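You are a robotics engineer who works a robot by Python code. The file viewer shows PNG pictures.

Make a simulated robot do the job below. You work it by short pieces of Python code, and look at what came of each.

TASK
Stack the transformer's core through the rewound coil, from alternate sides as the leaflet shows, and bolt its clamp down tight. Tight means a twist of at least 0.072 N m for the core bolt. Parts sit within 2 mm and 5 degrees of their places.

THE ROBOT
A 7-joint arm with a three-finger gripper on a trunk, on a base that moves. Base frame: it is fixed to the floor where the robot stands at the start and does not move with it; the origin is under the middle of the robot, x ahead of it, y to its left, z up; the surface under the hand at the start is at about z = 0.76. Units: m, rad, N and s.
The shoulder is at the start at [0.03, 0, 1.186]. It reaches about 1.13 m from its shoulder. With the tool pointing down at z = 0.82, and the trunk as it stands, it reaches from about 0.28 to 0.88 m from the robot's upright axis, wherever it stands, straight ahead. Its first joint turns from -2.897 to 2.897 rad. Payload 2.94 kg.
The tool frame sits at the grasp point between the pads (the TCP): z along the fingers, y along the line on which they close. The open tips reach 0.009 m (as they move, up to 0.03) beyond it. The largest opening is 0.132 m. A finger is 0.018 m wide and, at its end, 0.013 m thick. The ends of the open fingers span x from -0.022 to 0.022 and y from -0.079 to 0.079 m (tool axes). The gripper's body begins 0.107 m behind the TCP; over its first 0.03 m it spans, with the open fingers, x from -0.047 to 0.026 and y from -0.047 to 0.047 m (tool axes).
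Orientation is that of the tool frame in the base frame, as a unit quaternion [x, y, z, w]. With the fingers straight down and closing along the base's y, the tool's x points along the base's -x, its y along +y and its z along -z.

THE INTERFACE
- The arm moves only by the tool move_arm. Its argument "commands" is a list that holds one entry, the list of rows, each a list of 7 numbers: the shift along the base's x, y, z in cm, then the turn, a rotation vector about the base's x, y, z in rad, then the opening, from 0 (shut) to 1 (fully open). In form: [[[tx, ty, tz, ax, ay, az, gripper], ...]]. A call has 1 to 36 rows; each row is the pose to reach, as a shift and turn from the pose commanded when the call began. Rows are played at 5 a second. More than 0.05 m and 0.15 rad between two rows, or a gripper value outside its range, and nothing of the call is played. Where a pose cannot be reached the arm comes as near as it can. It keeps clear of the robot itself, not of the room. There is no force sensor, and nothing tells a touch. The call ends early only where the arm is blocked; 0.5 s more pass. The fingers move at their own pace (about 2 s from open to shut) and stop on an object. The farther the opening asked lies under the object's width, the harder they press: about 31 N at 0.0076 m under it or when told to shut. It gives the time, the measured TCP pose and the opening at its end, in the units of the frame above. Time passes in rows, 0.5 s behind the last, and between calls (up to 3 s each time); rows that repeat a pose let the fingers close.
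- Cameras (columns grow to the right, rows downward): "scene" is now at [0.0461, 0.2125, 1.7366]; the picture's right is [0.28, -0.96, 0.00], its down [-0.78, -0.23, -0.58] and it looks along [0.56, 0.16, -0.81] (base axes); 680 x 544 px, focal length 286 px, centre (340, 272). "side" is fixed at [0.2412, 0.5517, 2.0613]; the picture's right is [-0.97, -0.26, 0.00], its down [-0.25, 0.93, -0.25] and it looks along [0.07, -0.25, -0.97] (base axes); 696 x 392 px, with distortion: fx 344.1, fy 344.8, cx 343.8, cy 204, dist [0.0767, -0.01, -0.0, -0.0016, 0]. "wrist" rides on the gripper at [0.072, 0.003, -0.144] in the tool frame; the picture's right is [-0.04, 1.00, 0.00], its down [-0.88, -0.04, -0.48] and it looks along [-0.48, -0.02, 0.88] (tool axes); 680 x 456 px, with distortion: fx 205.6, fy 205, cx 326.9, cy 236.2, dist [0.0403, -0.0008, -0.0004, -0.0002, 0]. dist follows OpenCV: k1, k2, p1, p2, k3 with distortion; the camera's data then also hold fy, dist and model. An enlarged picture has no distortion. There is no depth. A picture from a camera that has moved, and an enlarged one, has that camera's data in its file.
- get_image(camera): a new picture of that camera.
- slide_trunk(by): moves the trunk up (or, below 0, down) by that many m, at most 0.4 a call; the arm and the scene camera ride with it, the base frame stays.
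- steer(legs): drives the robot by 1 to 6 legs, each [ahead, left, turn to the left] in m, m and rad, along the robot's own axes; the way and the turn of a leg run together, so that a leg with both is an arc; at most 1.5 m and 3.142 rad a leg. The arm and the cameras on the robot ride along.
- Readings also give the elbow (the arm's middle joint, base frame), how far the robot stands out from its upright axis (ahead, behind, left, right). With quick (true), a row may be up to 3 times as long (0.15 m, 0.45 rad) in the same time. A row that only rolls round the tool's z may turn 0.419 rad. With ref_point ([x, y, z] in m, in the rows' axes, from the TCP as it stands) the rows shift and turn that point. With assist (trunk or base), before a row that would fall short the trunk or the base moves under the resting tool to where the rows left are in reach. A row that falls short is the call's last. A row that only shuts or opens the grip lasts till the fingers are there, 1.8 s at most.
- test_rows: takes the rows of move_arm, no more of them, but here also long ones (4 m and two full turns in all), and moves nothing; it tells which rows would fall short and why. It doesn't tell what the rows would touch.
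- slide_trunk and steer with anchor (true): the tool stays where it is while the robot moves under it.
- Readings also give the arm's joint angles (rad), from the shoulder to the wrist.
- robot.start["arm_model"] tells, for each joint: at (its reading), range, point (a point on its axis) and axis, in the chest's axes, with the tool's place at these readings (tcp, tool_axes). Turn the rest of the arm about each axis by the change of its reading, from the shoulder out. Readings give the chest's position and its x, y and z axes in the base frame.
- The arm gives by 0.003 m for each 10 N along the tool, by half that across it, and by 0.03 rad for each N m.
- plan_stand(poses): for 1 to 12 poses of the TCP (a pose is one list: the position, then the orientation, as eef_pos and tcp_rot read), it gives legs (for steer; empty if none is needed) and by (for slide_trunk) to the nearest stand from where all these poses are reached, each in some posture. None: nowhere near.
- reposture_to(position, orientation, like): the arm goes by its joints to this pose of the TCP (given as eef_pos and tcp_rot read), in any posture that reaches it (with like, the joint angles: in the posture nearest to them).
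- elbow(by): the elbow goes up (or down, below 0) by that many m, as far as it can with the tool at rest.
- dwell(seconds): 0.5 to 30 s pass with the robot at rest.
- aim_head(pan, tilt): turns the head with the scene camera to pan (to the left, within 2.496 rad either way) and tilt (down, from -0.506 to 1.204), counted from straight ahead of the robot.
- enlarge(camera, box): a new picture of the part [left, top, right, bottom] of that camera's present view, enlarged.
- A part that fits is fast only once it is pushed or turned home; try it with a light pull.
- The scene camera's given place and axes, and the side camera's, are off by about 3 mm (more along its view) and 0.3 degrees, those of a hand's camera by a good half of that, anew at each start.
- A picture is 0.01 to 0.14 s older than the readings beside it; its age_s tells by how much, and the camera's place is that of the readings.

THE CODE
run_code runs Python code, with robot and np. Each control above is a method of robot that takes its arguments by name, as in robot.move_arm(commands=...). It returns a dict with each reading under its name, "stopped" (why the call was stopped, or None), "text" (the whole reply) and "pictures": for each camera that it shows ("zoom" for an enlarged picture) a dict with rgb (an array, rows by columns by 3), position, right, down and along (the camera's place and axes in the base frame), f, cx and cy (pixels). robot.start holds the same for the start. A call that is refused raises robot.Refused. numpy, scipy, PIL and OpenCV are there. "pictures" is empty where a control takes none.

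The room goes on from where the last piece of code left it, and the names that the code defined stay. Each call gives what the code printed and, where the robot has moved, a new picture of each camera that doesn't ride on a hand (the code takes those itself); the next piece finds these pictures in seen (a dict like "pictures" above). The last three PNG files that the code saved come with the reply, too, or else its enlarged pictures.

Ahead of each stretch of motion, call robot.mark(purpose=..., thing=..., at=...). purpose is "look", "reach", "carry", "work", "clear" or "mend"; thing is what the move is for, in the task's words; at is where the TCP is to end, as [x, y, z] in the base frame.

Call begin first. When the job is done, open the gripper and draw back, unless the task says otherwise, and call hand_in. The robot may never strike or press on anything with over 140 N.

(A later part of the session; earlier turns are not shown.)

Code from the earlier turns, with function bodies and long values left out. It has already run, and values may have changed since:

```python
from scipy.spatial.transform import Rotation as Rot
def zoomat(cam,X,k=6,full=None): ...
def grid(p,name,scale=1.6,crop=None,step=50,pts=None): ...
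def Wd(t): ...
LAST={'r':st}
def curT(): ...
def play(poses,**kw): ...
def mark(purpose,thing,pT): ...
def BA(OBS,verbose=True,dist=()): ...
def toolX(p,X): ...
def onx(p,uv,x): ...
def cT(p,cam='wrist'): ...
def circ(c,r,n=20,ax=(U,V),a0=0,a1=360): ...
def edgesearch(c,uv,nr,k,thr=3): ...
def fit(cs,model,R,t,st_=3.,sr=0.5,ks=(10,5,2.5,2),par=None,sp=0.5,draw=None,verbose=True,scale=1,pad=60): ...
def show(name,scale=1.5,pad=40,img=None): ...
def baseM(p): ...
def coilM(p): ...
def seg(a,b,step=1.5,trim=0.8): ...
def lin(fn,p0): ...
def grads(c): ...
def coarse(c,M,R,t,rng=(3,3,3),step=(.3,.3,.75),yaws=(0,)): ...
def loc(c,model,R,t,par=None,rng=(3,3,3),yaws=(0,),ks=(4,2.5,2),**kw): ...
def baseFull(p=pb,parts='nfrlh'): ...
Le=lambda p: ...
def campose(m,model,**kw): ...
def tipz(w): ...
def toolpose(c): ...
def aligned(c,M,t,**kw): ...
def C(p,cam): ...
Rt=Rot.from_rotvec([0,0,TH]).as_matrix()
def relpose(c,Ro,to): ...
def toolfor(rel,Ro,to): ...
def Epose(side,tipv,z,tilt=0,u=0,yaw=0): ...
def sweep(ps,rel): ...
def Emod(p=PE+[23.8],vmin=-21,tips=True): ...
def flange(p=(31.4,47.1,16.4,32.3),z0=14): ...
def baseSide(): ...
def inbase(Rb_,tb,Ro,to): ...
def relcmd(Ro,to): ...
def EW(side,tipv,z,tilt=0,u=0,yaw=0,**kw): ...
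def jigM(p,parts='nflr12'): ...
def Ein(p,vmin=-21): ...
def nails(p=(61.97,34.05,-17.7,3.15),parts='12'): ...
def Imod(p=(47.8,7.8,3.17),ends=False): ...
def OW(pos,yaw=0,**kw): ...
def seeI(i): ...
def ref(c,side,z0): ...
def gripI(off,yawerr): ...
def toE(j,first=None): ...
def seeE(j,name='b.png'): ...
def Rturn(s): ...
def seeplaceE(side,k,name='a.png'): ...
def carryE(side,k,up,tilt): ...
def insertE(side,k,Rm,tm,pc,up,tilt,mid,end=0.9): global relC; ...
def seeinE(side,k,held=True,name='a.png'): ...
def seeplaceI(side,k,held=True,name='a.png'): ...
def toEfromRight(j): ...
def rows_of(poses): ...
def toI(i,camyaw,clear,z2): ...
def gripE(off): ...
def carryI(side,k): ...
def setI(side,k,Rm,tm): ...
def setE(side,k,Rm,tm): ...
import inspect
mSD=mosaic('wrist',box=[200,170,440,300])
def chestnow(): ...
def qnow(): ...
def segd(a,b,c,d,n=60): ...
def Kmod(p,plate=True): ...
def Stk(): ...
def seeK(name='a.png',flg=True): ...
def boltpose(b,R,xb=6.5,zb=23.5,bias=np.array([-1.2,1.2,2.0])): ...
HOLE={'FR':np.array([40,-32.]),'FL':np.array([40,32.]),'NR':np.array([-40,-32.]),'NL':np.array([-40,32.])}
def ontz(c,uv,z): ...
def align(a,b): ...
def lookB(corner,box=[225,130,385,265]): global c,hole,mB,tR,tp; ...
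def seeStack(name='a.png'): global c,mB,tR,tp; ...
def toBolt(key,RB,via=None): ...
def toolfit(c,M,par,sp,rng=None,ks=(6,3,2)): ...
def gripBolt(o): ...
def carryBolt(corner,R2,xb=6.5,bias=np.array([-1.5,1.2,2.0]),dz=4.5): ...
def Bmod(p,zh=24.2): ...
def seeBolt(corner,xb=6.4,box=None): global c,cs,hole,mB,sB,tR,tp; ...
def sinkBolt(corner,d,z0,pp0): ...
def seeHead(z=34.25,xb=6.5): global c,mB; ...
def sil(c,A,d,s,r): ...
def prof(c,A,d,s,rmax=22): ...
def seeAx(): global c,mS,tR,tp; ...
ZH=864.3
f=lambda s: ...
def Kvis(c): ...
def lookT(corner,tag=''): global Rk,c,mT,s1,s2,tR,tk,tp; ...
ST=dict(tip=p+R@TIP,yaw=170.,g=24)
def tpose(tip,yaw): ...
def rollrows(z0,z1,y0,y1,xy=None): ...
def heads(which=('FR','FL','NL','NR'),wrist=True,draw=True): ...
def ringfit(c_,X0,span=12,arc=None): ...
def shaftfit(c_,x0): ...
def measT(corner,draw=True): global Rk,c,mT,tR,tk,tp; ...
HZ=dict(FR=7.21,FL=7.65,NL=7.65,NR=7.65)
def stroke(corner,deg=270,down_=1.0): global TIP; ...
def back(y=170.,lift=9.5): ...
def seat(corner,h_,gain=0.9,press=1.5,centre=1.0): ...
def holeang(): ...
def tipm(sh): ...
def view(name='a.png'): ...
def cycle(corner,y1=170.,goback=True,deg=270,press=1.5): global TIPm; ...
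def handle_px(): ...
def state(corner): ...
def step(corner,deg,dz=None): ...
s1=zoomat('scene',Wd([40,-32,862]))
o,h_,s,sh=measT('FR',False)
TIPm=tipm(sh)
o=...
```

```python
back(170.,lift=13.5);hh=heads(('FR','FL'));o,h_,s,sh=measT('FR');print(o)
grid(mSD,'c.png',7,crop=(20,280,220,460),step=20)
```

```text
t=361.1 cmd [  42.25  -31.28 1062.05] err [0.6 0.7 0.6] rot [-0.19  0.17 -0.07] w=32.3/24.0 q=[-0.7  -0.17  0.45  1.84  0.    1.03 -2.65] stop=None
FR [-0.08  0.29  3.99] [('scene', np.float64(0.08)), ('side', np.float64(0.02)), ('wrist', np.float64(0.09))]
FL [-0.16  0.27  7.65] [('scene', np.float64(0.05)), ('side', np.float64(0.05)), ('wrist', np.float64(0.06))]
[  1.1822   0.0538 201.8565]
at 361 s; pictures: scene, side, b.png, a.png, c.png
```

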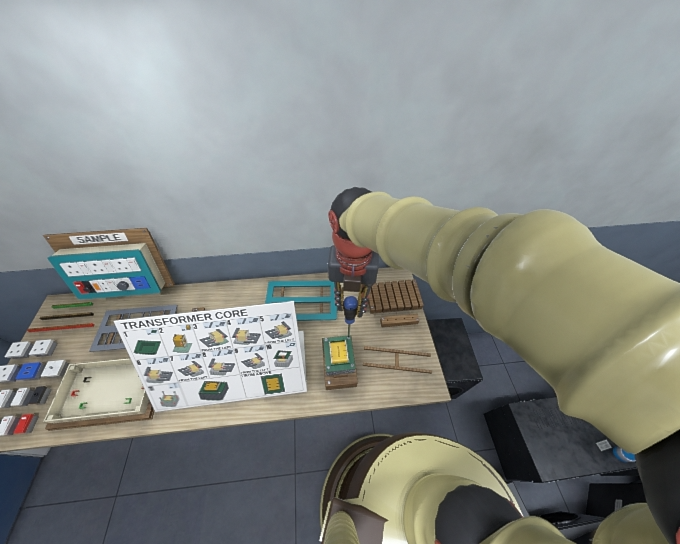

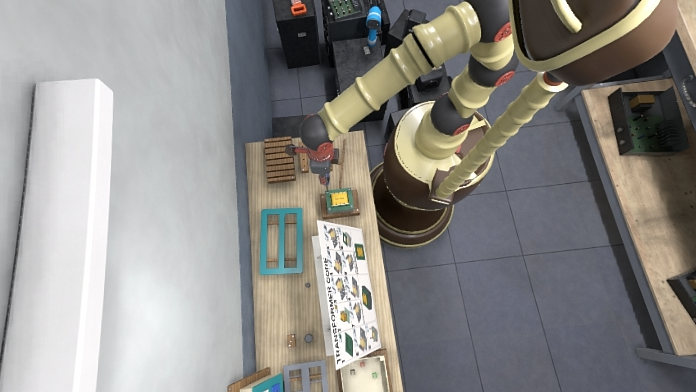

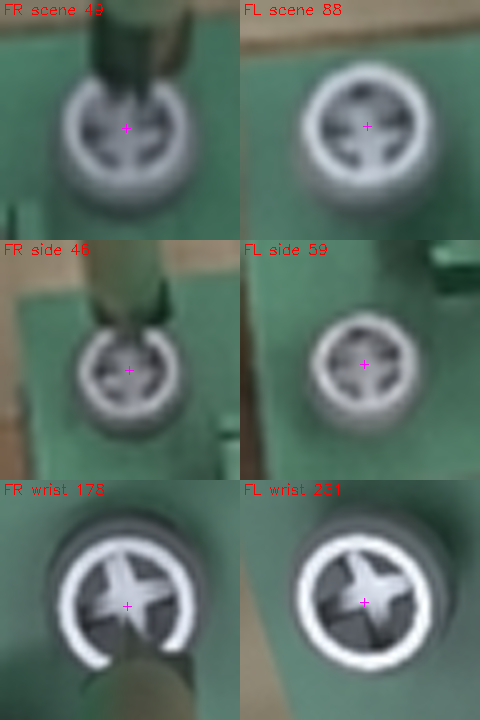

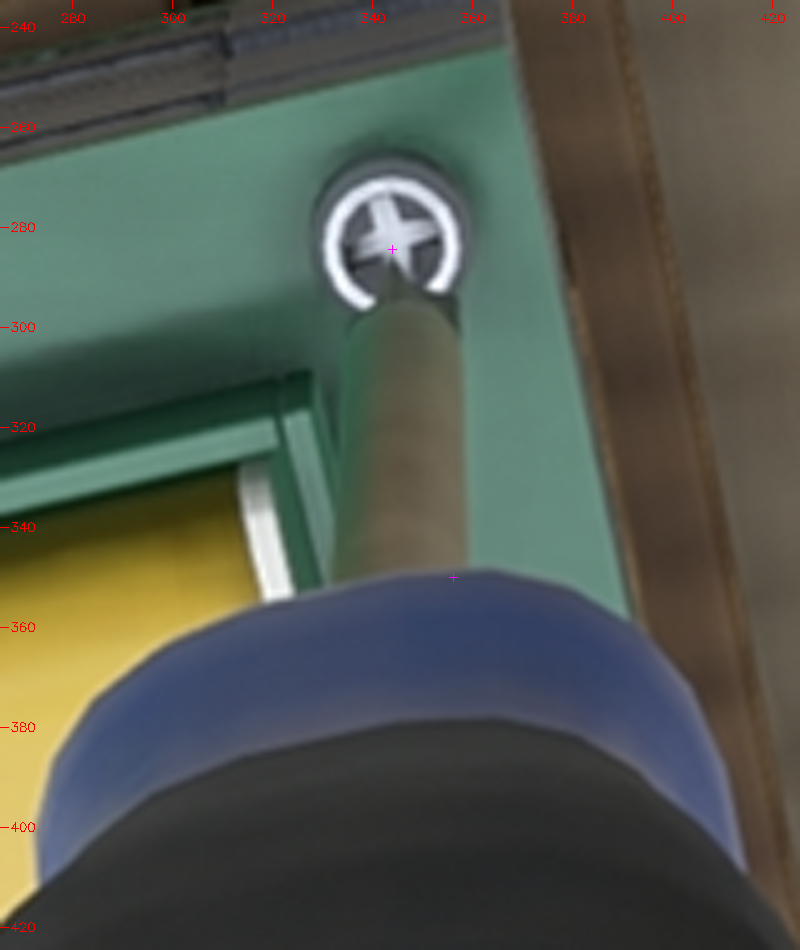

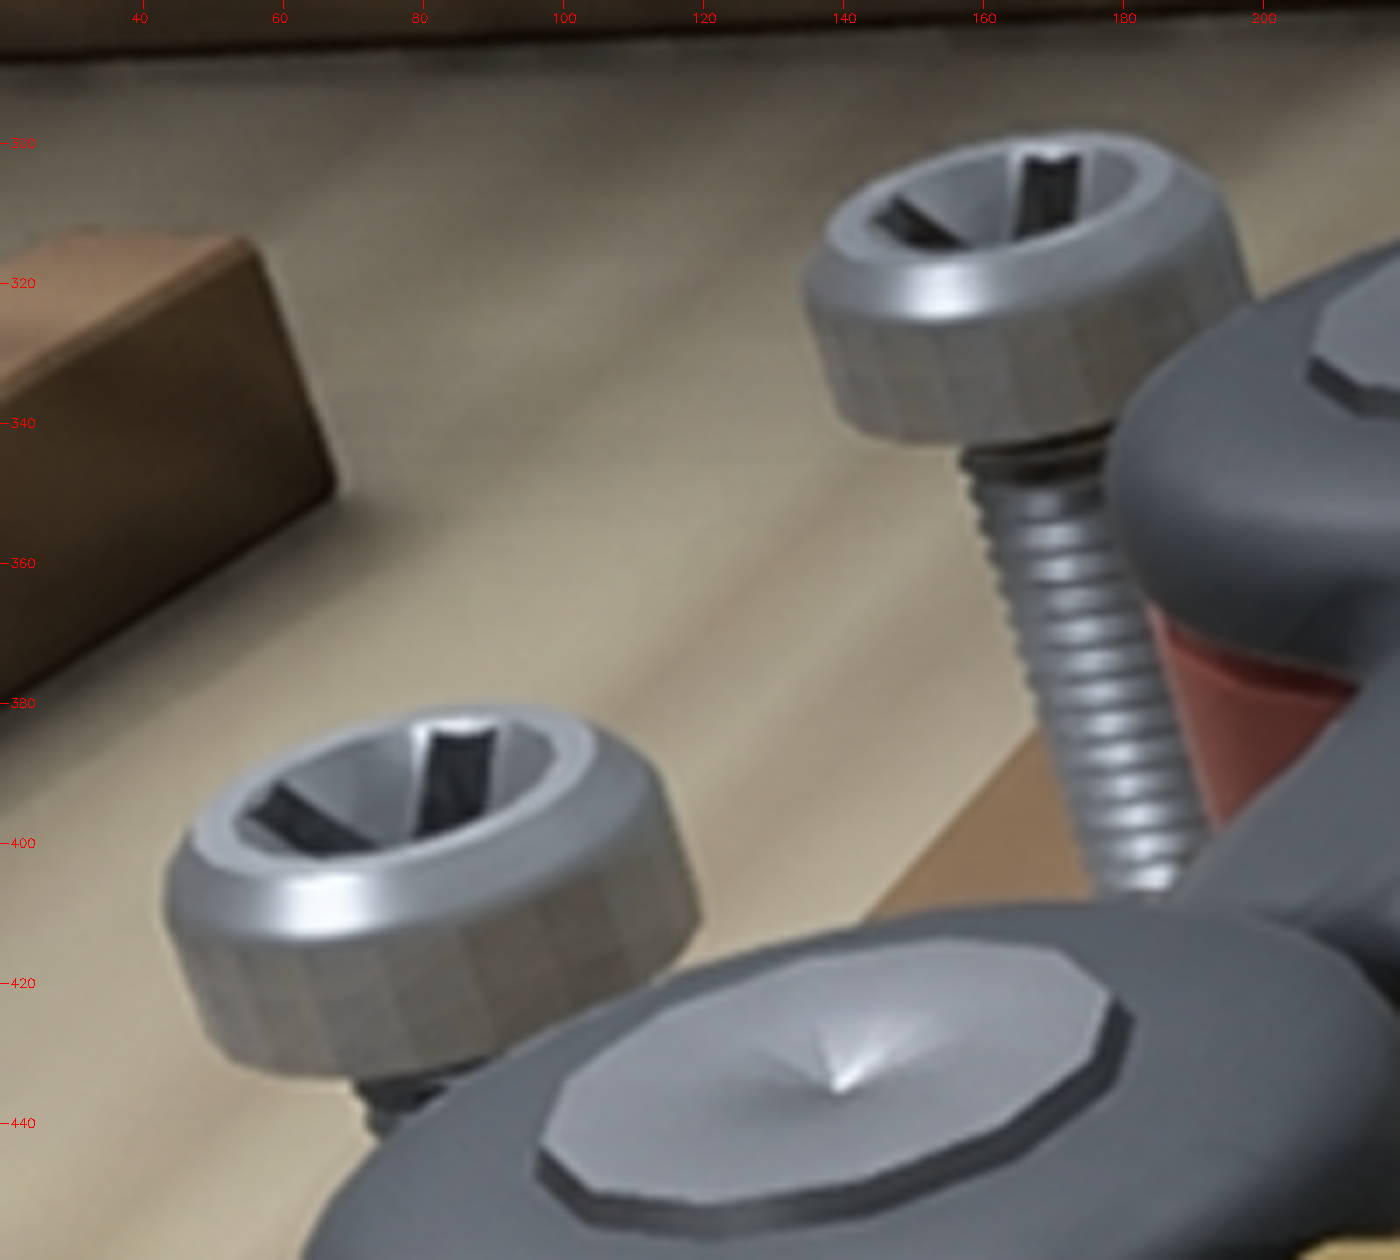

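```python
HZ['FR']=3.9;tiles=[]
o,h_,s,sh=measT('FR',False);TIPm=tipm(sh);print(o,TIPm)
play(seat('FR',o,gain=0.8,press=3.2,centre=0));o,ye=state('FR');assert o[2]<193
for d_ in(90,45,45):
    o,ye=step('FR',d_)
    if o[2]>193 or ye>0.2: break
view('b.png')
```

```text
[  1.184    0.0543 202.4613] [1.327  0.5549]
t=362.4 cmd [  42.21  -30.87 1047.89] err [-0.4  1.9  5.4] rot [-0.22  0.06 -0.3 ] w=32.3/24.0 q=[-0.7  -0.17  0.46  1.84 -0.    1.   -2.64] stop=None
   yaw 170 head [  0.71   0.79 191.83] tip [1.73 0.63] hand-vs-clamp yaw err -0.72 hole (np.float64(350.1), np.float64(503.6), 1796)
t=363.7 cmd [  42.21  -30.87 1047.69] err [-0.9  1.4  6.3] rot [-0.15 -0.21 -0.19] w=32.3/24.0 q=[-0.7  -0.17  0.46  1.85 -0.    0.99 -1.08] stop=None
   yaw 80 head [  1.19   0.72 192.05] tip [2.72 0.81] hand-vs-clamp yaw err -0.44 hole (np.float64(324.0), np.float64(498.4), 1498)
t=364.7 cmd [  42.21  -30.87 1047.59] err [0.2 1.2 4.5] rot [-0.46 -0.05  0.11] w=32.3/24.0 q=[-0.71 -0.17  0.46  1.85 -0.01  1.   -0.28] stop=None
   yaw 35 head [  1.07   0.8  191.87] tip [2.83 0.82] hand-vs-clamp yaw err -0.37 hole (np.float64(349.8), np.float64(503.1), 1682)
t=365.7 cmd [  42.21  -30.87 1047.49] err [-0.4  0.6  6.3] rot [-0.47  0.02  0.85] w=32.3/24.0 q=[-0.7  -0.17  0.46  1.85 -0.01  1.    0.49] stop=None
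   yaw -10 head [  0.89   1.26 192.92] tip [2.73 0.81] hand-vs-clamp yaw err 0.38 hole (np.float64(326.5), np.float64(500.2), 908)
at 366 s; pictures: scene, side, a.png, b.png
```

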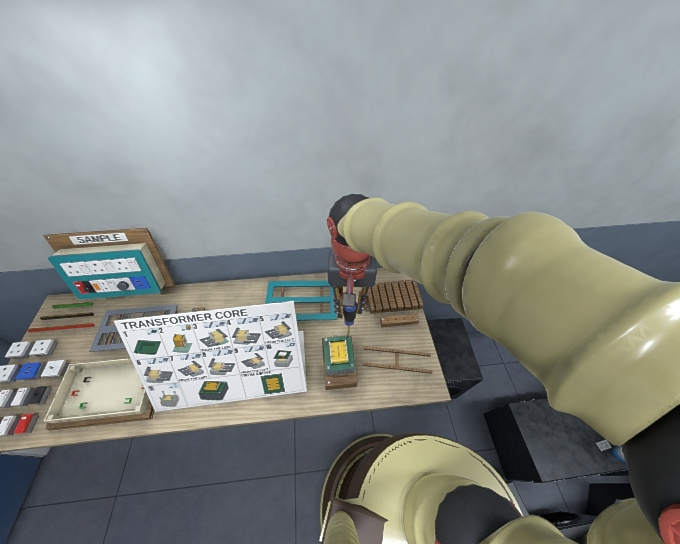

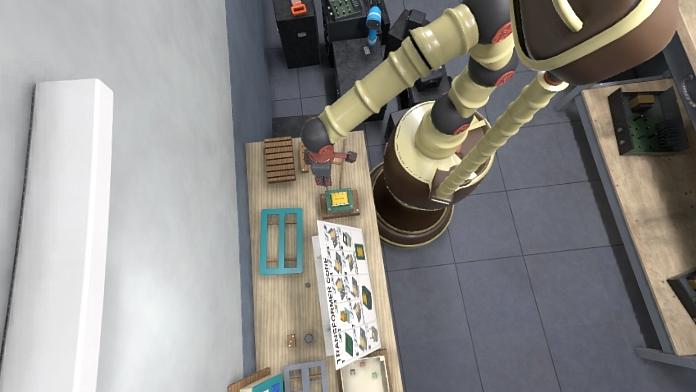

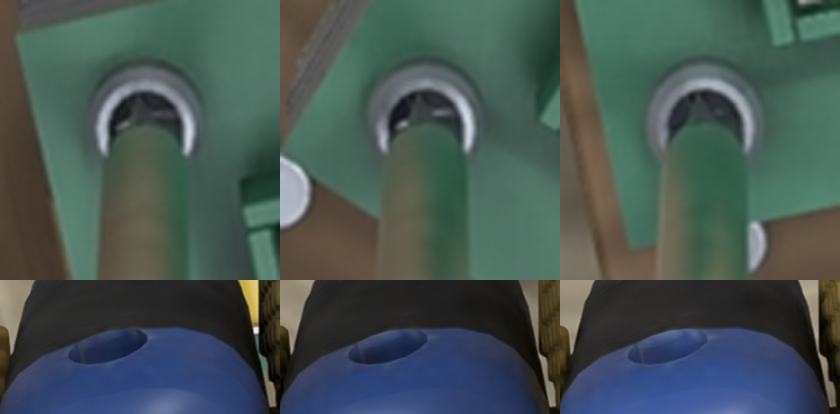

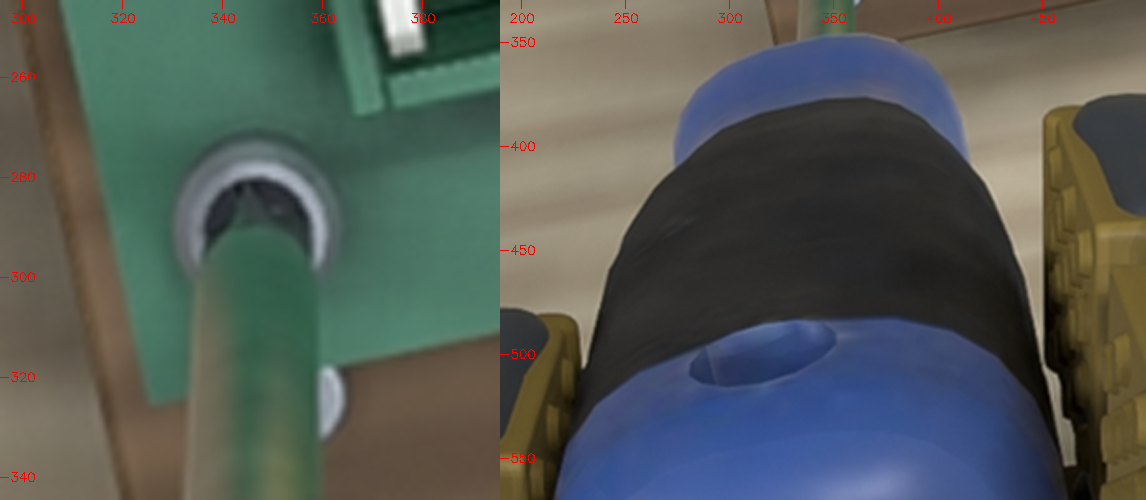

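```python
TIPB=ST['tip'][:2]-HOLE['FR'];print(TIPB)
def nextBolt(corner,y1=170.):
    t=ST['tip'].copy();y0=ST['yaw'];zt=ZH+7.5-1.5;t1=np.array([*(HOLE[corner]+TIPB),zt]);mark('carry','screwdriver',t1+[0,0,195])
    ps=[tpose(t+[0,0,1.5],y0+3),tpose(t+[0,0,10],y0+3),tpose(t+[0,0,24],y0+3)]
    rr=rollrows(0,0,y0+3,y1);n=len(rr);A=y1-y0-3;w=np.ones(n);w[0]=w[-1]=.55;s=np.cumsum(w)/w.sum();top=889.
    for k in s:
        e=k*k*(3-2*k);ps.append(tpose(np.array([*(t[:2]+(t1[:2]-t[:2])*e),top if k<0.99 else top-4]),y0+3+A*k))
    ps+=[tpose(t1+[0,0,5],y1),tpose(t1,y1)];play(ps);ST['tip']=t1;ST['yaw']=y1
nextBolt('NL');hh=heads();o,h_,s,sh=measT('NL');print(o,h_,tipm(sh))
```

```text
[2.2085 1.13  ]
Traceback (most recent call last):
  File "code168", line 9, in <module>
    nextBolt('NL');hh=heads();o,h_,s,sh=measT('NL');print(o,h_,tipm(sh))
    ~~~~~~~~^^^^^^
  File "code168", line 8, in nextBolt
    ps+=[tpose(t1+[0,0,5],y1),tpose(t1,y1)];play(ps);ST['tip']=t1;ST['yaw']=y1
                                            ~~~~^^^^
  File "code22", line 52, in play
    r=robot.move_arm(commands=[[list(map(float,x)) for x in rows_of(ch)]],**kw)
Refused: row 4 steps farther than a row can; nothing moved
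at 366 s; pictures: scene, side
```

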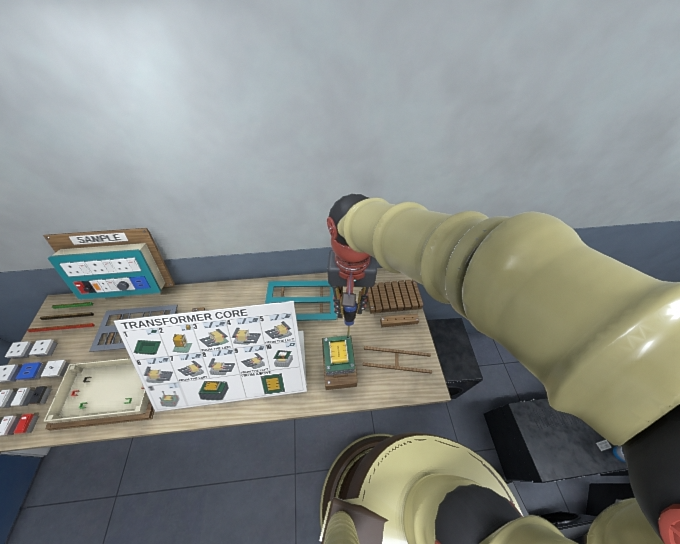

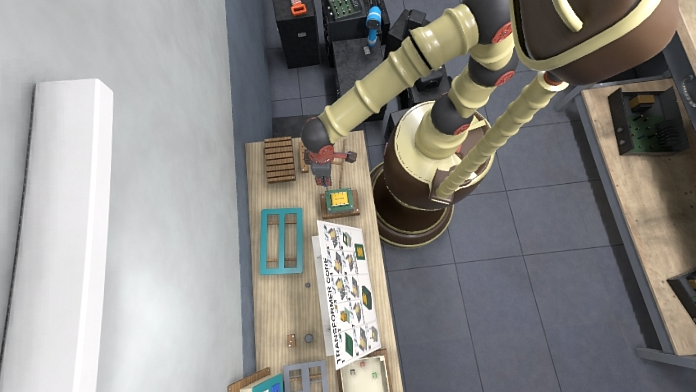

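```python
def nextBolt(corner,y1=170.):
    t=ST['tip'].copy();y0=ST['yaw']+3;zt=ZH+7.5-1.5;t1=np.array([*(HOLE[corner]+TIPB),zt]);mark('carry','screwdriver',t1+[0,0,195])
    ps=[tpose(t+[0,0,1.5],y0),tpose(t+[0,0,11],y0)];top=888.
    pts=[np.array([*(t[:2]+(t1[:2]-t[:2])*e),z]) for e,z in((0.01,top-8),(.12,top),(.36,top+1),(.64,top+1),(.88,top-1),(.99,top-9),(1,zt+2),(1,zt))]
    y=y0
    for q in pts: y=min(y+8.4,y1);ps.append(tpose(q,y))
    ps+=rollrows(zt,zt,y,y1,xy=t1[:2]);play(ps);ST['tip']=t1;ST['yaw']=y1
nextBolt('NL');hh=heads();o,h_,s,sh=measT('NL');print(o,h_,tipm(sh))
```

```text
t=369.3 cmd [ -37.79   33.13 1065.3 ] err [-1.9  0.5  2. ] rot [ 0.28  0.16 -0.41] w=32.3/24.0 q=[-0.92 -0.29  0.45  1.95  0.01  1.02 -2.43] stop=None
FR [-0.53 -0.35  3.16] [('scene', np.float64(0.06)), ('side', np.float64(0.06))]
FL seen by ['side']
NL [-0.36  0.14  7.65] [('scene', np.float64(0.06)), ('side', np.float64(0.04)), ('wrist', np.float64(0.06))]
NR [-0.61  0.    7.38] [('scene', np.float64(0.04)), ('wrist', np.float64(0.04))]
[  1.6759   2.204  202.9224] [  1.4185   2.3483 202.9224] [2.3103 0.7319]
at 369 s; pictures: scene, side, b.png, a.png
```

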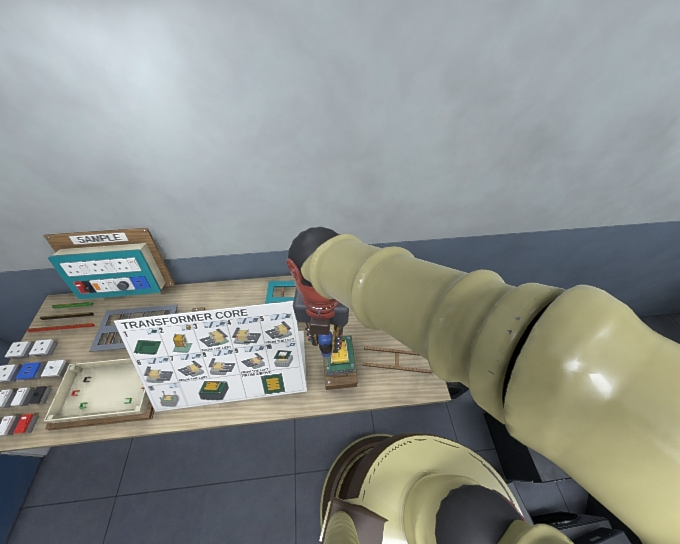

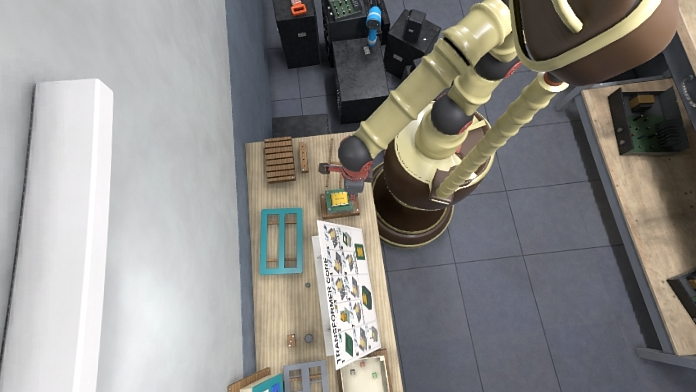

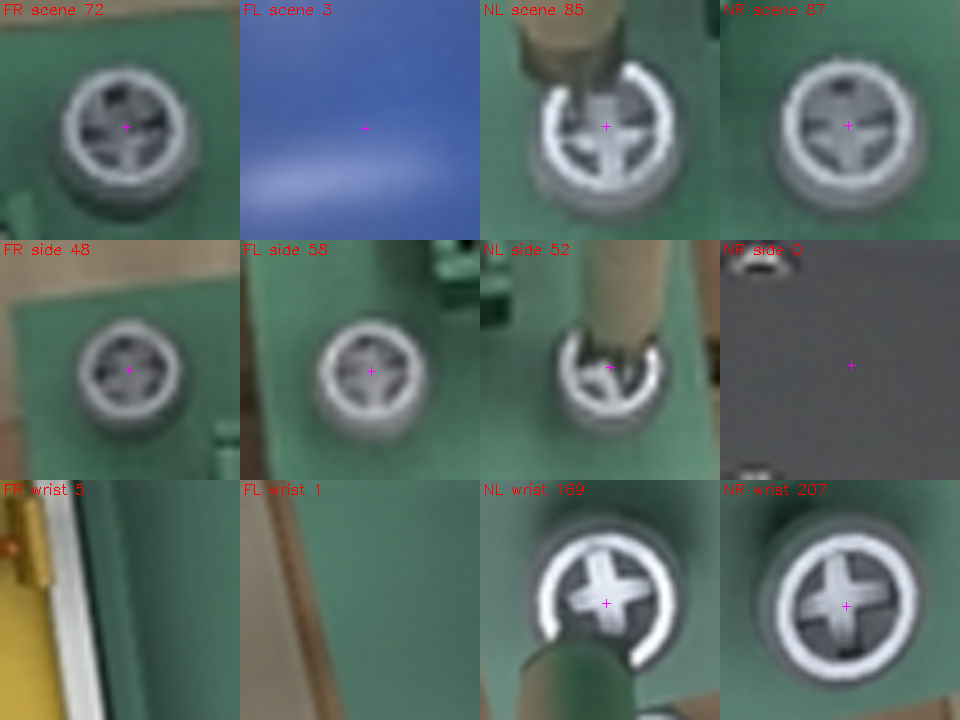

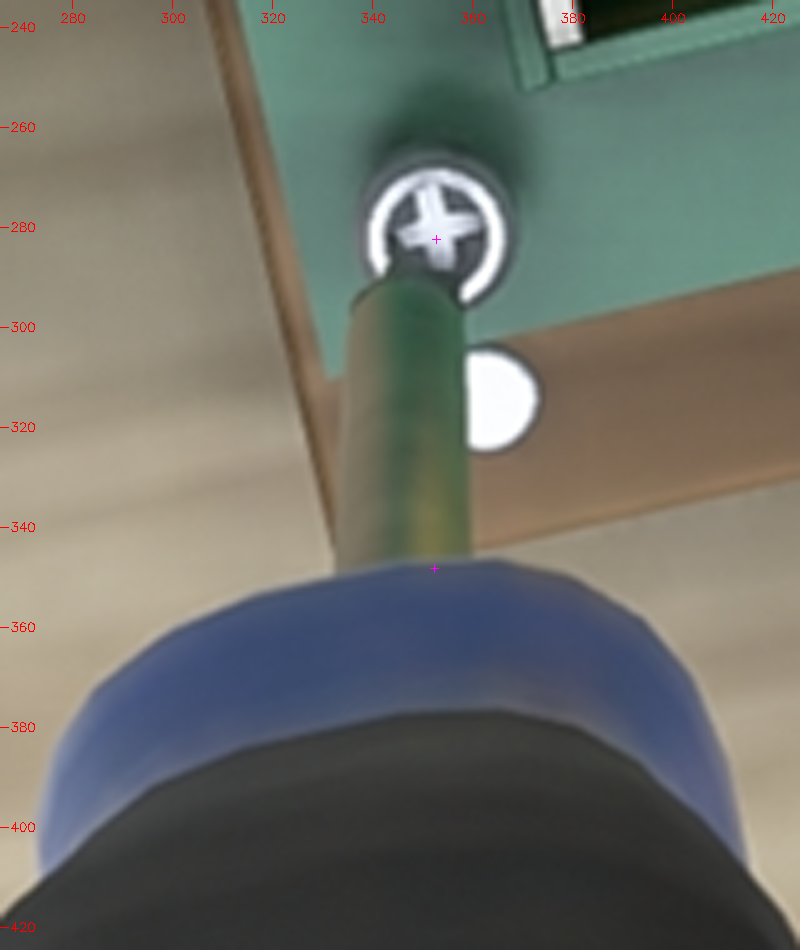

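```python
def run(corner,press=2.0):
    global TIPm
    o,h_,s,sh=measT(corner,False);TIPm=tipm(sh);e=h_[:2]-TIPm
    print(f'  {corner} head {h_.round(2)} score {s:.0f} tip {TIPm.round(2)}')
    assert s>30 and np.linalg.norm(h_[:2]-o[:2])<0.9 and np.linalg.norm(e)<3.2 and 196<h_[2]<205 and TIPm[0]<4.5
    ps=seat(corner,h_,gain=0.8,press=press,centre=0.9 if TIPm[0]>2.0 or TIPm[0]<-1 else 0);z=ST['tip'][2];y=ST['yaw']
    ps+=rollrows(z,z-.6,y,y-270);ST['tip'][2]=z=z-.6;lift=8.5+press
    ps+=[tpose(ST['tip']+[0,0,lift*.55],y-270),tpose(ST['tip']+[0,0,lift],y-270)]+rollrows(z+lift,z+lift,y-270,y)
    play(ps);HZ[corner]-=0.6;hh=heads((corner,));return hh.get(corner)
mark('work','core bolt',ST['tip']+[0,0,195-12])
for i in range(2):
    h1=run('NL');assert h1 is not None and abs(h1[2]-HZ['NL'])<0.5,(h1,HZ)
measT('NL');view()
```

```text
NL head [  1.42   2.35 202.92] score 95 tip [2.3  0.73]
t=376.6 cmd [ -36.72   31.32 1061.78] err [-1.1  0.8  1.3] rot [-0.08  0.14 -0.19] w=32.3/24.0 q=[-0.92 -0.28  0.45  1.96  0.    1.01 -2.43] stop=None
NL [-0.39  0.02  6.74] [('scene', np.float64(0.08)), ('side', np.float64(0.05)), ('wrist', np.float64(0.04))]
  NL head [ -0.48  -0.77 200.24] score 86 tip [2.   0.68]
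t=383.3 cmd [ -38.48   32.81 1060.94] err [-1.5  1.1  2.8] rot [ 0.28  0.16 -0.41] w=32.3/24.0 q=[-0.92 -0.28  0.45  1.96  0.01  1.01 -2.43] stop=None
NL [-0.4   0.11  6.43] [('scene', np.float64(0.14)), ('side', np.float64(0.04)), ('wrist', np.float64(0.16))]
at 383 s; pictures: scene, side, b.png, a.png
```

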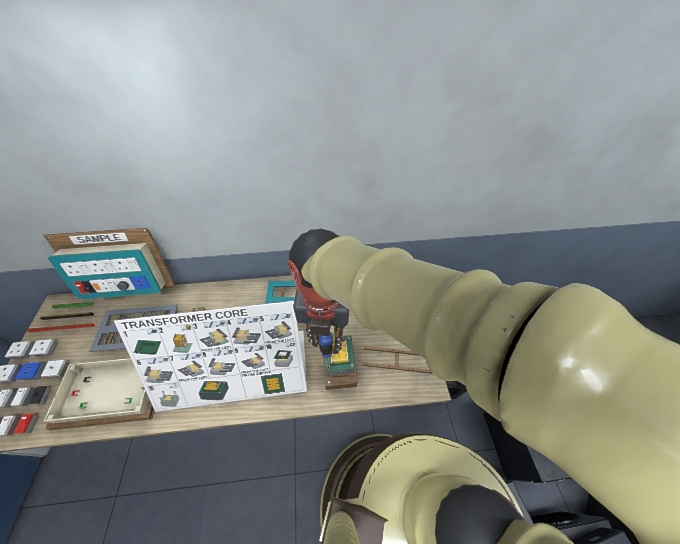

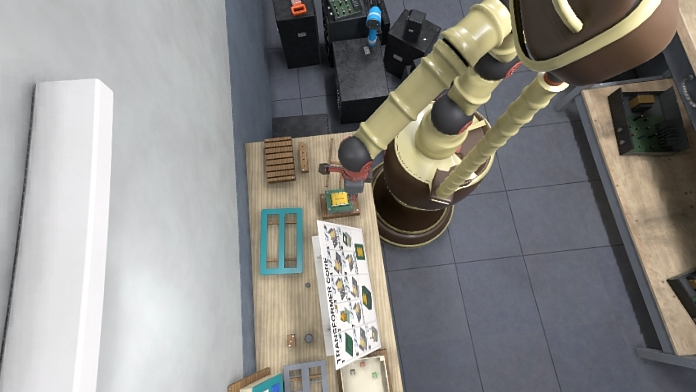

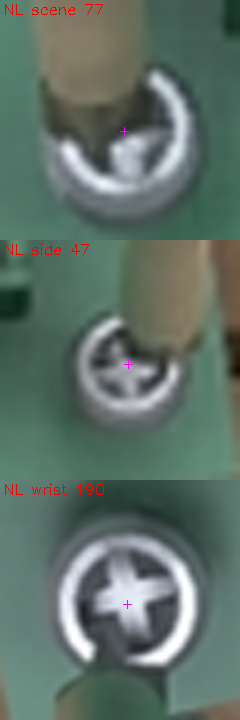

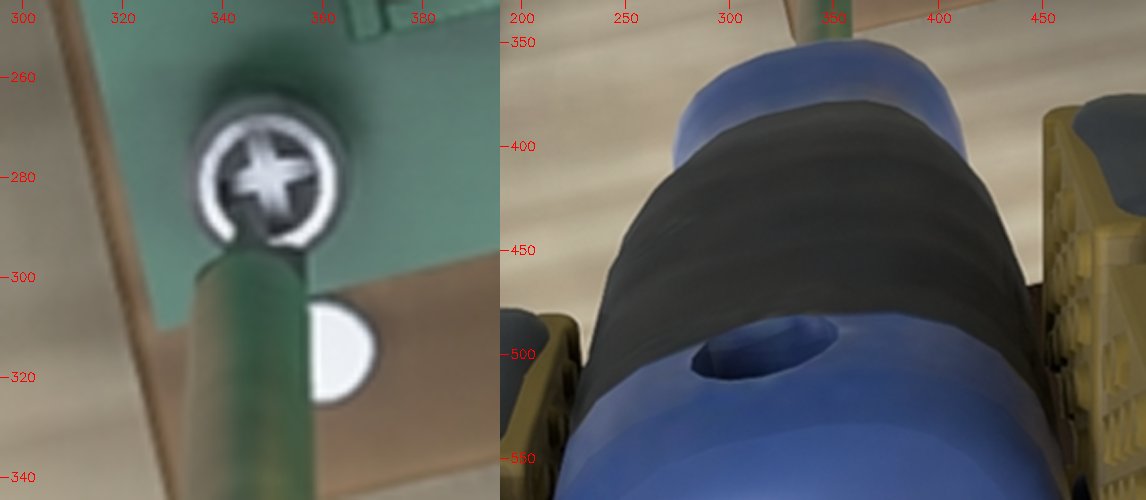

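```python
src=inspect.getsource(run).replace('gain=0.8','gain=0.55');exec(src)
for i in range(4):
    h1=run('NL');assert h1 is not None and abs(h1[2]-HZ['NL'])<0.55,(h1,HZ)
measT('NL');view();print(HZ)
```

```text
NL head [  2.21   1.32 200.34] score 102 tip [1.38 0.56]
t=390.2 cmd [ -38.1    32.32 1060.  ] err [-1.6  1.2  1.7] rot [ 0.17  0.19 -0.19] w=32.3/24.0 q=[-0.92 -0.28  0.45  1.96  0.    1.01 -2.44] stop=None
NL [-0.34  0.04  5.57] [('scene', np.float64(0.04)), ('side', np.float64(0.07)), ('wrist', np.float64(0.08))]
  NL head [  1.43   0.33 199.62] score 86 tip [1.58 0.6 ]
t=397.1 cmd [ -38.15   32.48 1059.78] err [-1.2  0.9  1.7] rot [-0.27  0.32 -0.19] w=32.3/24.0 q=[-0.92 -0.27  0.45  1.96  0.    1.01 -2.43] stop=None
NL [-0.39  0.09  5.17] [('scene', np.float64(0.15)), ('side', np.float64(0.01)), ('wrist', np.float64(0.16))]
  NL head [  1.22  -0.59 200.15] score 85 tip [1.23 0.54]
t=404.1 cmd [ -38.05   33.09 1059.03] err [-1.5  1.6  2.5] rot [ 0.03  0.11 -0.19] w=32.3/24.0 q=[-0.92 -0.27  0.45  1.96  0.    1.   -2.43] stop=None
NL [-0.37  0.06  4.45] [('scene', np.float64(0.05)), ('side', np.float64(0.08)), ('wrist', np.float64(0.06))]
  NL head [  1.35   1.57 199.37] score 87 tip [1.37 0.56]
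t=411.1 cmd [ -38.16   32.54 1059.05] err [-0.6  0.9  2.1] rot [-0.19  0.17 -0.19] w=32.3/24.0 q=[-0.92 -0.27  0.45  1.96  0.    1.01 -2.43] stop=None
NL [-0.37  0.04  3.94] [('scene', np.float64(0.04)), ('side', np.float64(0.07)), ('wrist', np.float64(0.05))]
{'FR': 3.9, 'FL': 7.65, 'NL': 4.0500000000000025, 'NR': 7.65}
at 411 s; pictures: scene, side, b.png, a.png
```

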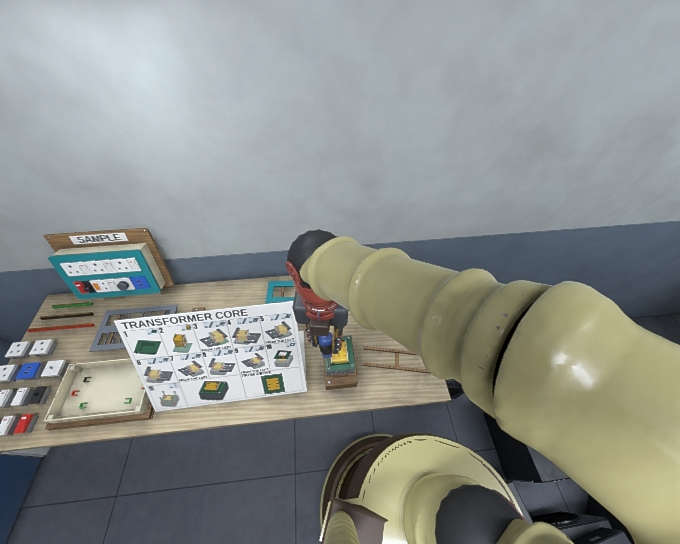

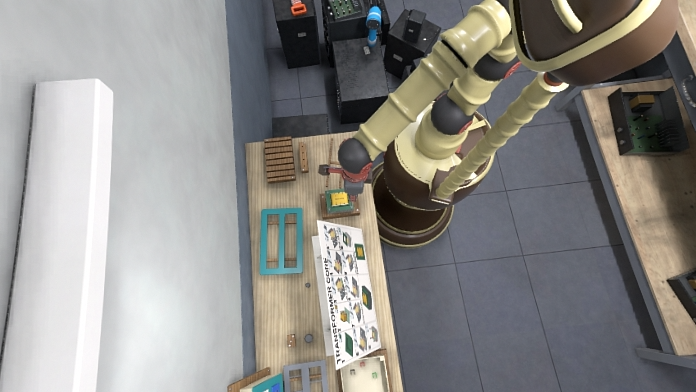

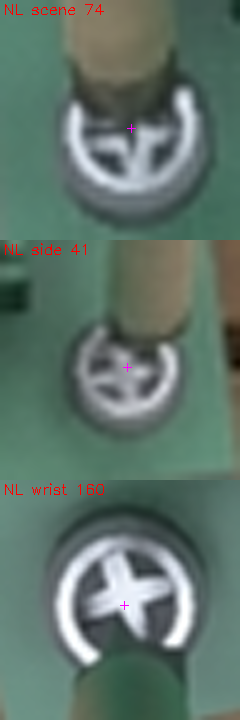

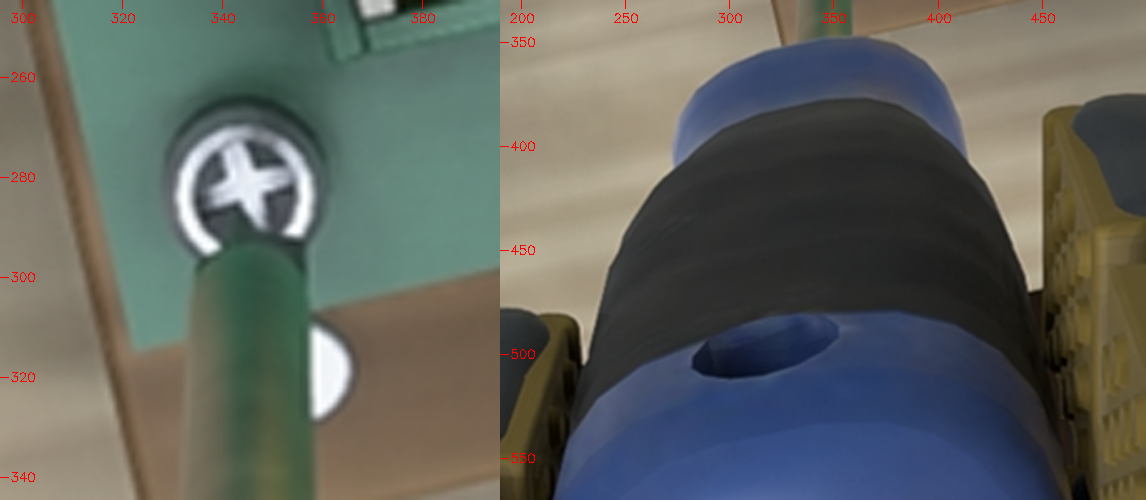

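```python
def finish(corner,first=135,inc=22.5,maxn=6):
    global TIPm,tiles
    tiles=[];o,h_,s,sh=measT(corner,False);TIPm=tipm(sh);print(h_.round(2),TIPm.round(2));assert s>30 and np.linalg.norm(h_[:2]-TIPm)<3.2
    ps=seat(corner,h_,gain=0.6,press=3.2,centre=0);z=ST['tip'][2];y=ST['yaw'];ps+=rollrows(z,z-.3,y,y-first);ST['tip'][2]=z-.3;ST['yaw']=y-first
    play(ps);HZ[corner]=3.7;o,ye=state(corner);base=ye
    for i in range(maxn):
        p,R=curT();lag=Rot.from_matrix(Rt.T@Rot.from_quat(LAST['r']['tcp_rot']).as_matrix()@R.T).as_rotvec(degrees=True)[2]
        if lag>0.55 and ye>0.1: print('TIGHT lag',round(lag,2),'vision',round(ye,2));break
        if o[2]>193.6: print('tip riding up');break
        o,ye=step(corner,inc)
    view('b.png')
finish('NL')
```

```text
[  1.7    0.13 200.33] [1.94 0.67]
t=413.7 cmd [ -38.24   32.88 1046.72] err [-1.4 -0.4  6.4] rot [-0.2  -0.25  0.11] w=32.3/24.0 q=[-0.93 -0.27  0.46  1.97 -0.01  0.98 -0.07] stop=None
   yaw 35 head [  0.75   0.42 193.35] tip [3.13 0.88] hand-vs-clamp yaw err 0.11 hole (np.float64(353.4), np.float64(500.6), 1600)
t=414.7 cmd [ -38.24   32.88 1046.67] err [-1.4  0.   6.3] rot [-0.36 -0.2   0.55] w=32.3/24.0 q=[-0.93 -0.27  0.46  1.97 -0.01  0.98  0.32] stop=None
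   yaw 12 head [  0.35   0.68 193.22] tip [2.98 0.85] hand-vs-clamp yaw err 0.61 hole (np.float64(359.6), np.float64(499.9), 1409)
t=415.4 cmd [ -38.24   32.88 1046.62] err [-1.1 -0.7  6.4] rot [-0.28 -0.16  0.62] w=32.3/24.0 q=[-0.92 -0.27  0.46  1.97 -0.    0.98  0.7 ] stop=None
   yaw -10 head [  0.73   0.96 192.41] tip [2.91 0.84] hand-vs-clamp yaw err 1.00 hole (np.float64(330.1), np.float64(495.6), 837)
TIGHT lag 0.62 vision 1.0
at 415 s; pictures: scene, side, a.png, b.png
```

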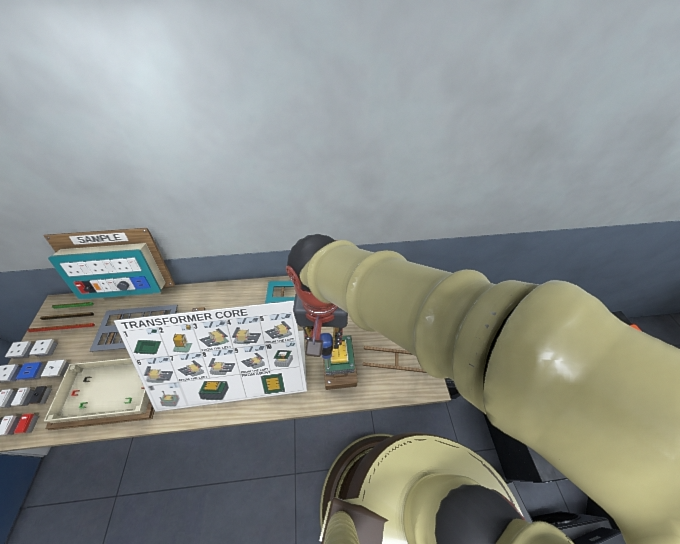

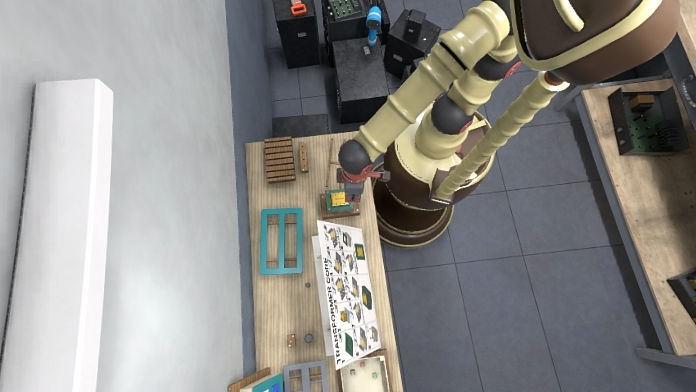

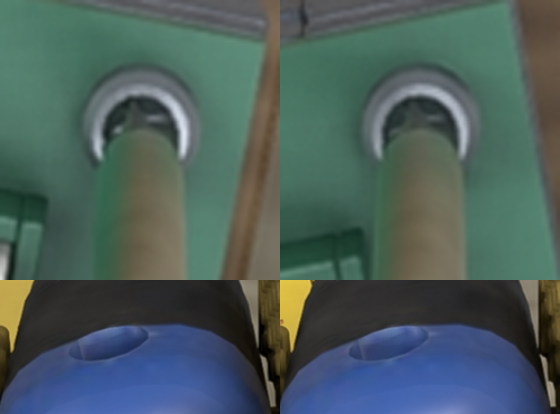

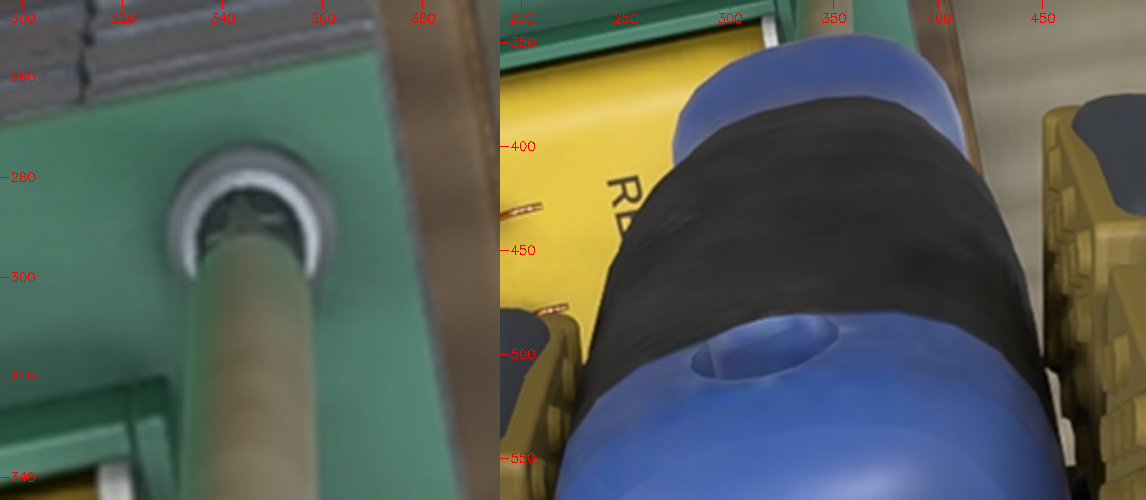

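```python
TIPB=np.array([2.0,0.6]);SEAT=192.2
nextBolt('FL');hh=heads();o,h_,s,sh=measT('FL');print(o,h_,s,tipm(sh))
```

```text
t=419.0 cmd [  42.    32.6 1065.3] err [-0.9  1.5  0.9] rot [-0.11  0.03 -0.19] w=32.3/24.0 q=[-0.83 -0.12  0.43  1.79  0.    1.03 -2.52] stop=None
FR [-0.59 -0.28  3.83] [('scene', np.float64(0.0)), ('wrist', np.float64(0.0))]
FL [-0.52 -0.24  7.88] [('scene', np.float64(0.09)), ('side', np.float64(0.1)), ('wrist', np.float64(0.11))]
NL [-0.53 -0.09  3.66] [('scene', np.float64(0.03)), ('side', np.float64(0.03))]
NR [-0.59 -0.25  7.44] [('scene', np.float64(0.01)), ('side', np.float64(0.01))]
[  0.6503   0.3186 202.6973] [  0.2704   0.9605 202.6973] 106.16262 [2.481  0.7626]
at 419 s; pictures: scene, side, b.png, a.png
```

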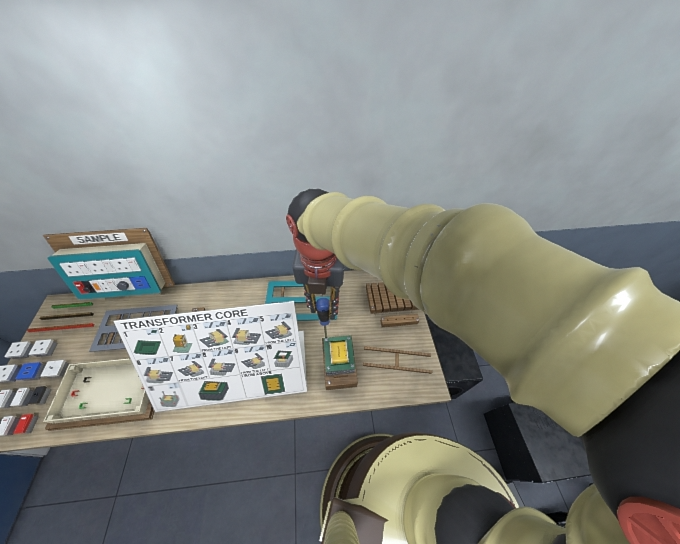

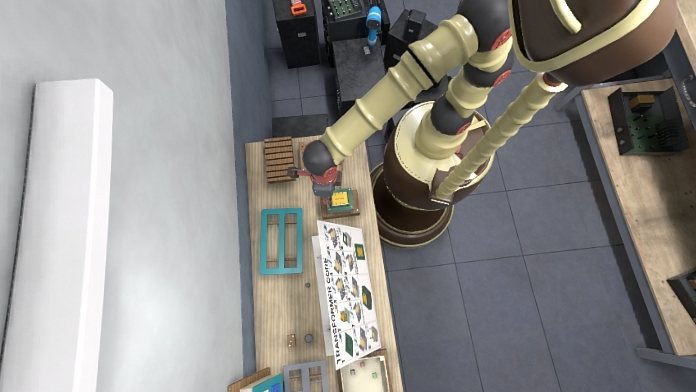

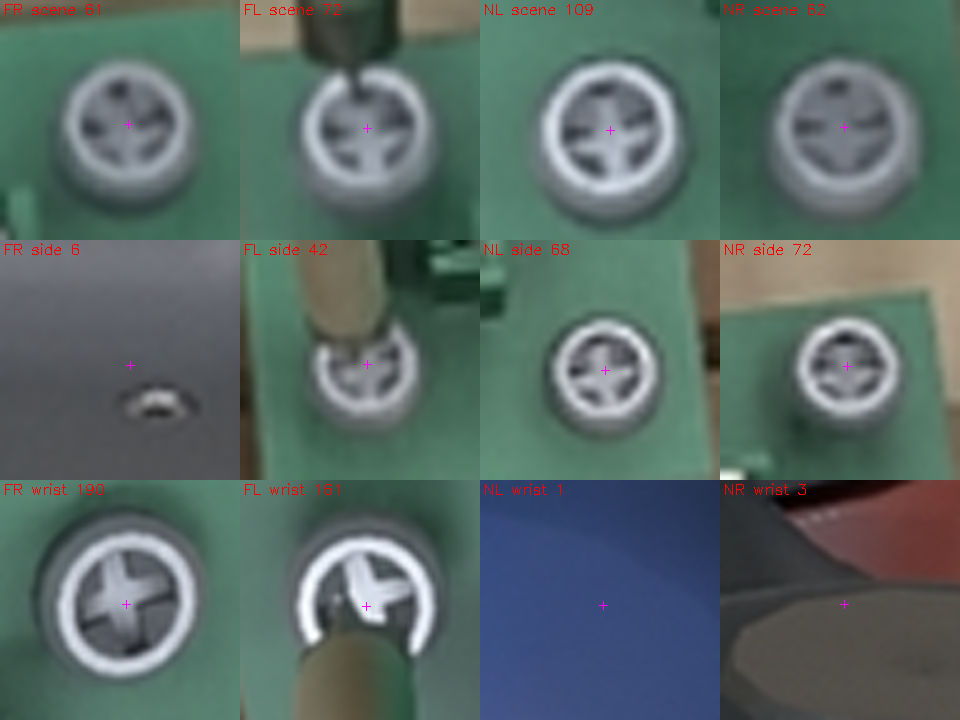

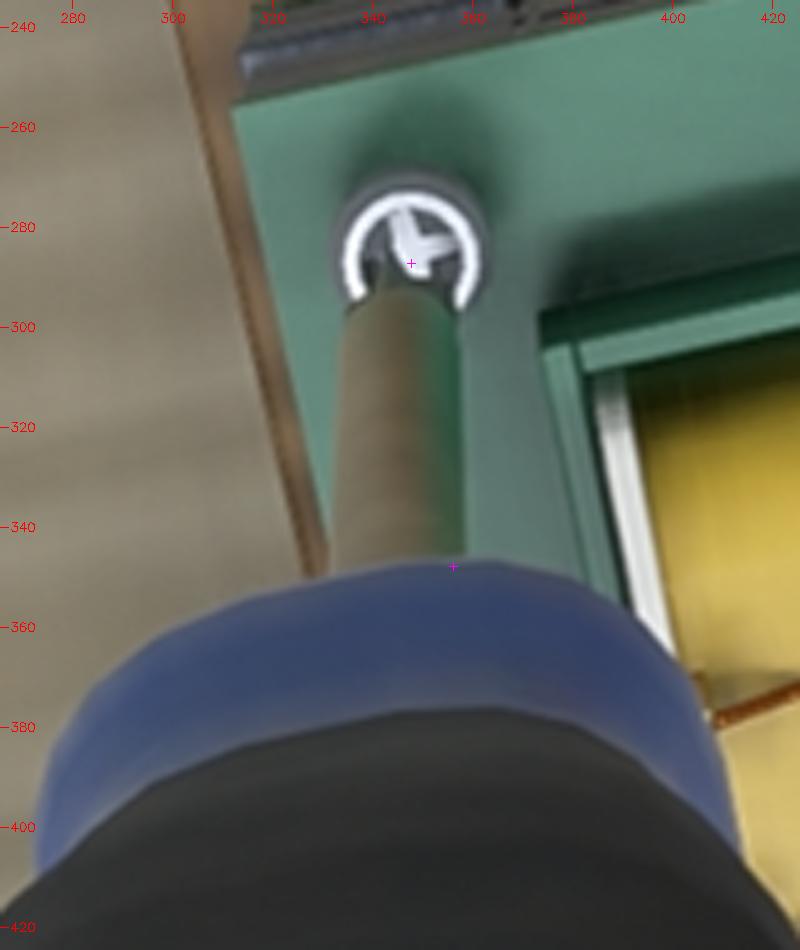

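```python
exec(inspect.getsource(measT).replace('-.16','-.56').replace('+.26','-.22'))
def tipm(sh): x=1.35+(351.5-sh[2])/2.28;return np.array([x,0.3+(x-1.3)*.18])
mark('work','core bolt',ST['tip']+[0,0,195-12])
for i in range(3):
    h1=run('FL');assert h1 is not None and abs(h1[2]-HZ['FL'])<0.55,(h1,HZ)
measT('FL');view();print(HZ)
```

```text
FL head [  0.3    0.92 202.7 ] score 105 tip [1.53 0.34]
t=425.8 cmd [  41.28   32.4  1062.7 ] err [-1.7  0.9  2.3] rot [-0.08  0.14 -0.19] w=32.3/24.0 q=[-0.83 -0.12  0.44  1.79  0.    1.03 -2.52] stop=None
FL [-0.5  -0.23  7.41] [('scene', np.float64(0.08)), ('side', np.float64(0.12)), ('wrist', np.float64(0.08))]
  FL head [  2.97  -0.28 200.81] score 83 tip [1.2  0.28]
t=432.6 cmd [  42.29   32.54 1061.99] err [-2.2  0.9  1.8] rot [ 0.06  0.22 -0.07] w=32.3/24.0 q=[-0.83 -0.12  0.44  1.79  0.    1.03 -2.52] stop=None
FL [-0.53 -0.18  6.52] [('scene', np.float64(0.07)), ('side', np.float64(0.1)), ('wrist', np.float64(0.1))]
  FL head [  1.7    0.53 200.51] score 83 tip [1.05 0.26]
t=439.4 cmd [  42.62   32.33 1061.58] err [-0.9  1.1  0.9] rot [ 0.03  0.11 -0.19] w=32.3/24.0 q=[-0.83 -0.12  0.44  1.79  0.    1.03 -2.52] stop=None
FL [-0.54 -0.19  5.73] [('scene', np.float64(0.06)), ('side', np.float64(0.07)), ('wrist', np.float64(0.09))]
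{'FR': 3.9, 'FL': 5.850000000000001, 'NL': 3.7, 'NR': 7.65}
at 439 s; pictures: scene, side, b.png, a.png
```

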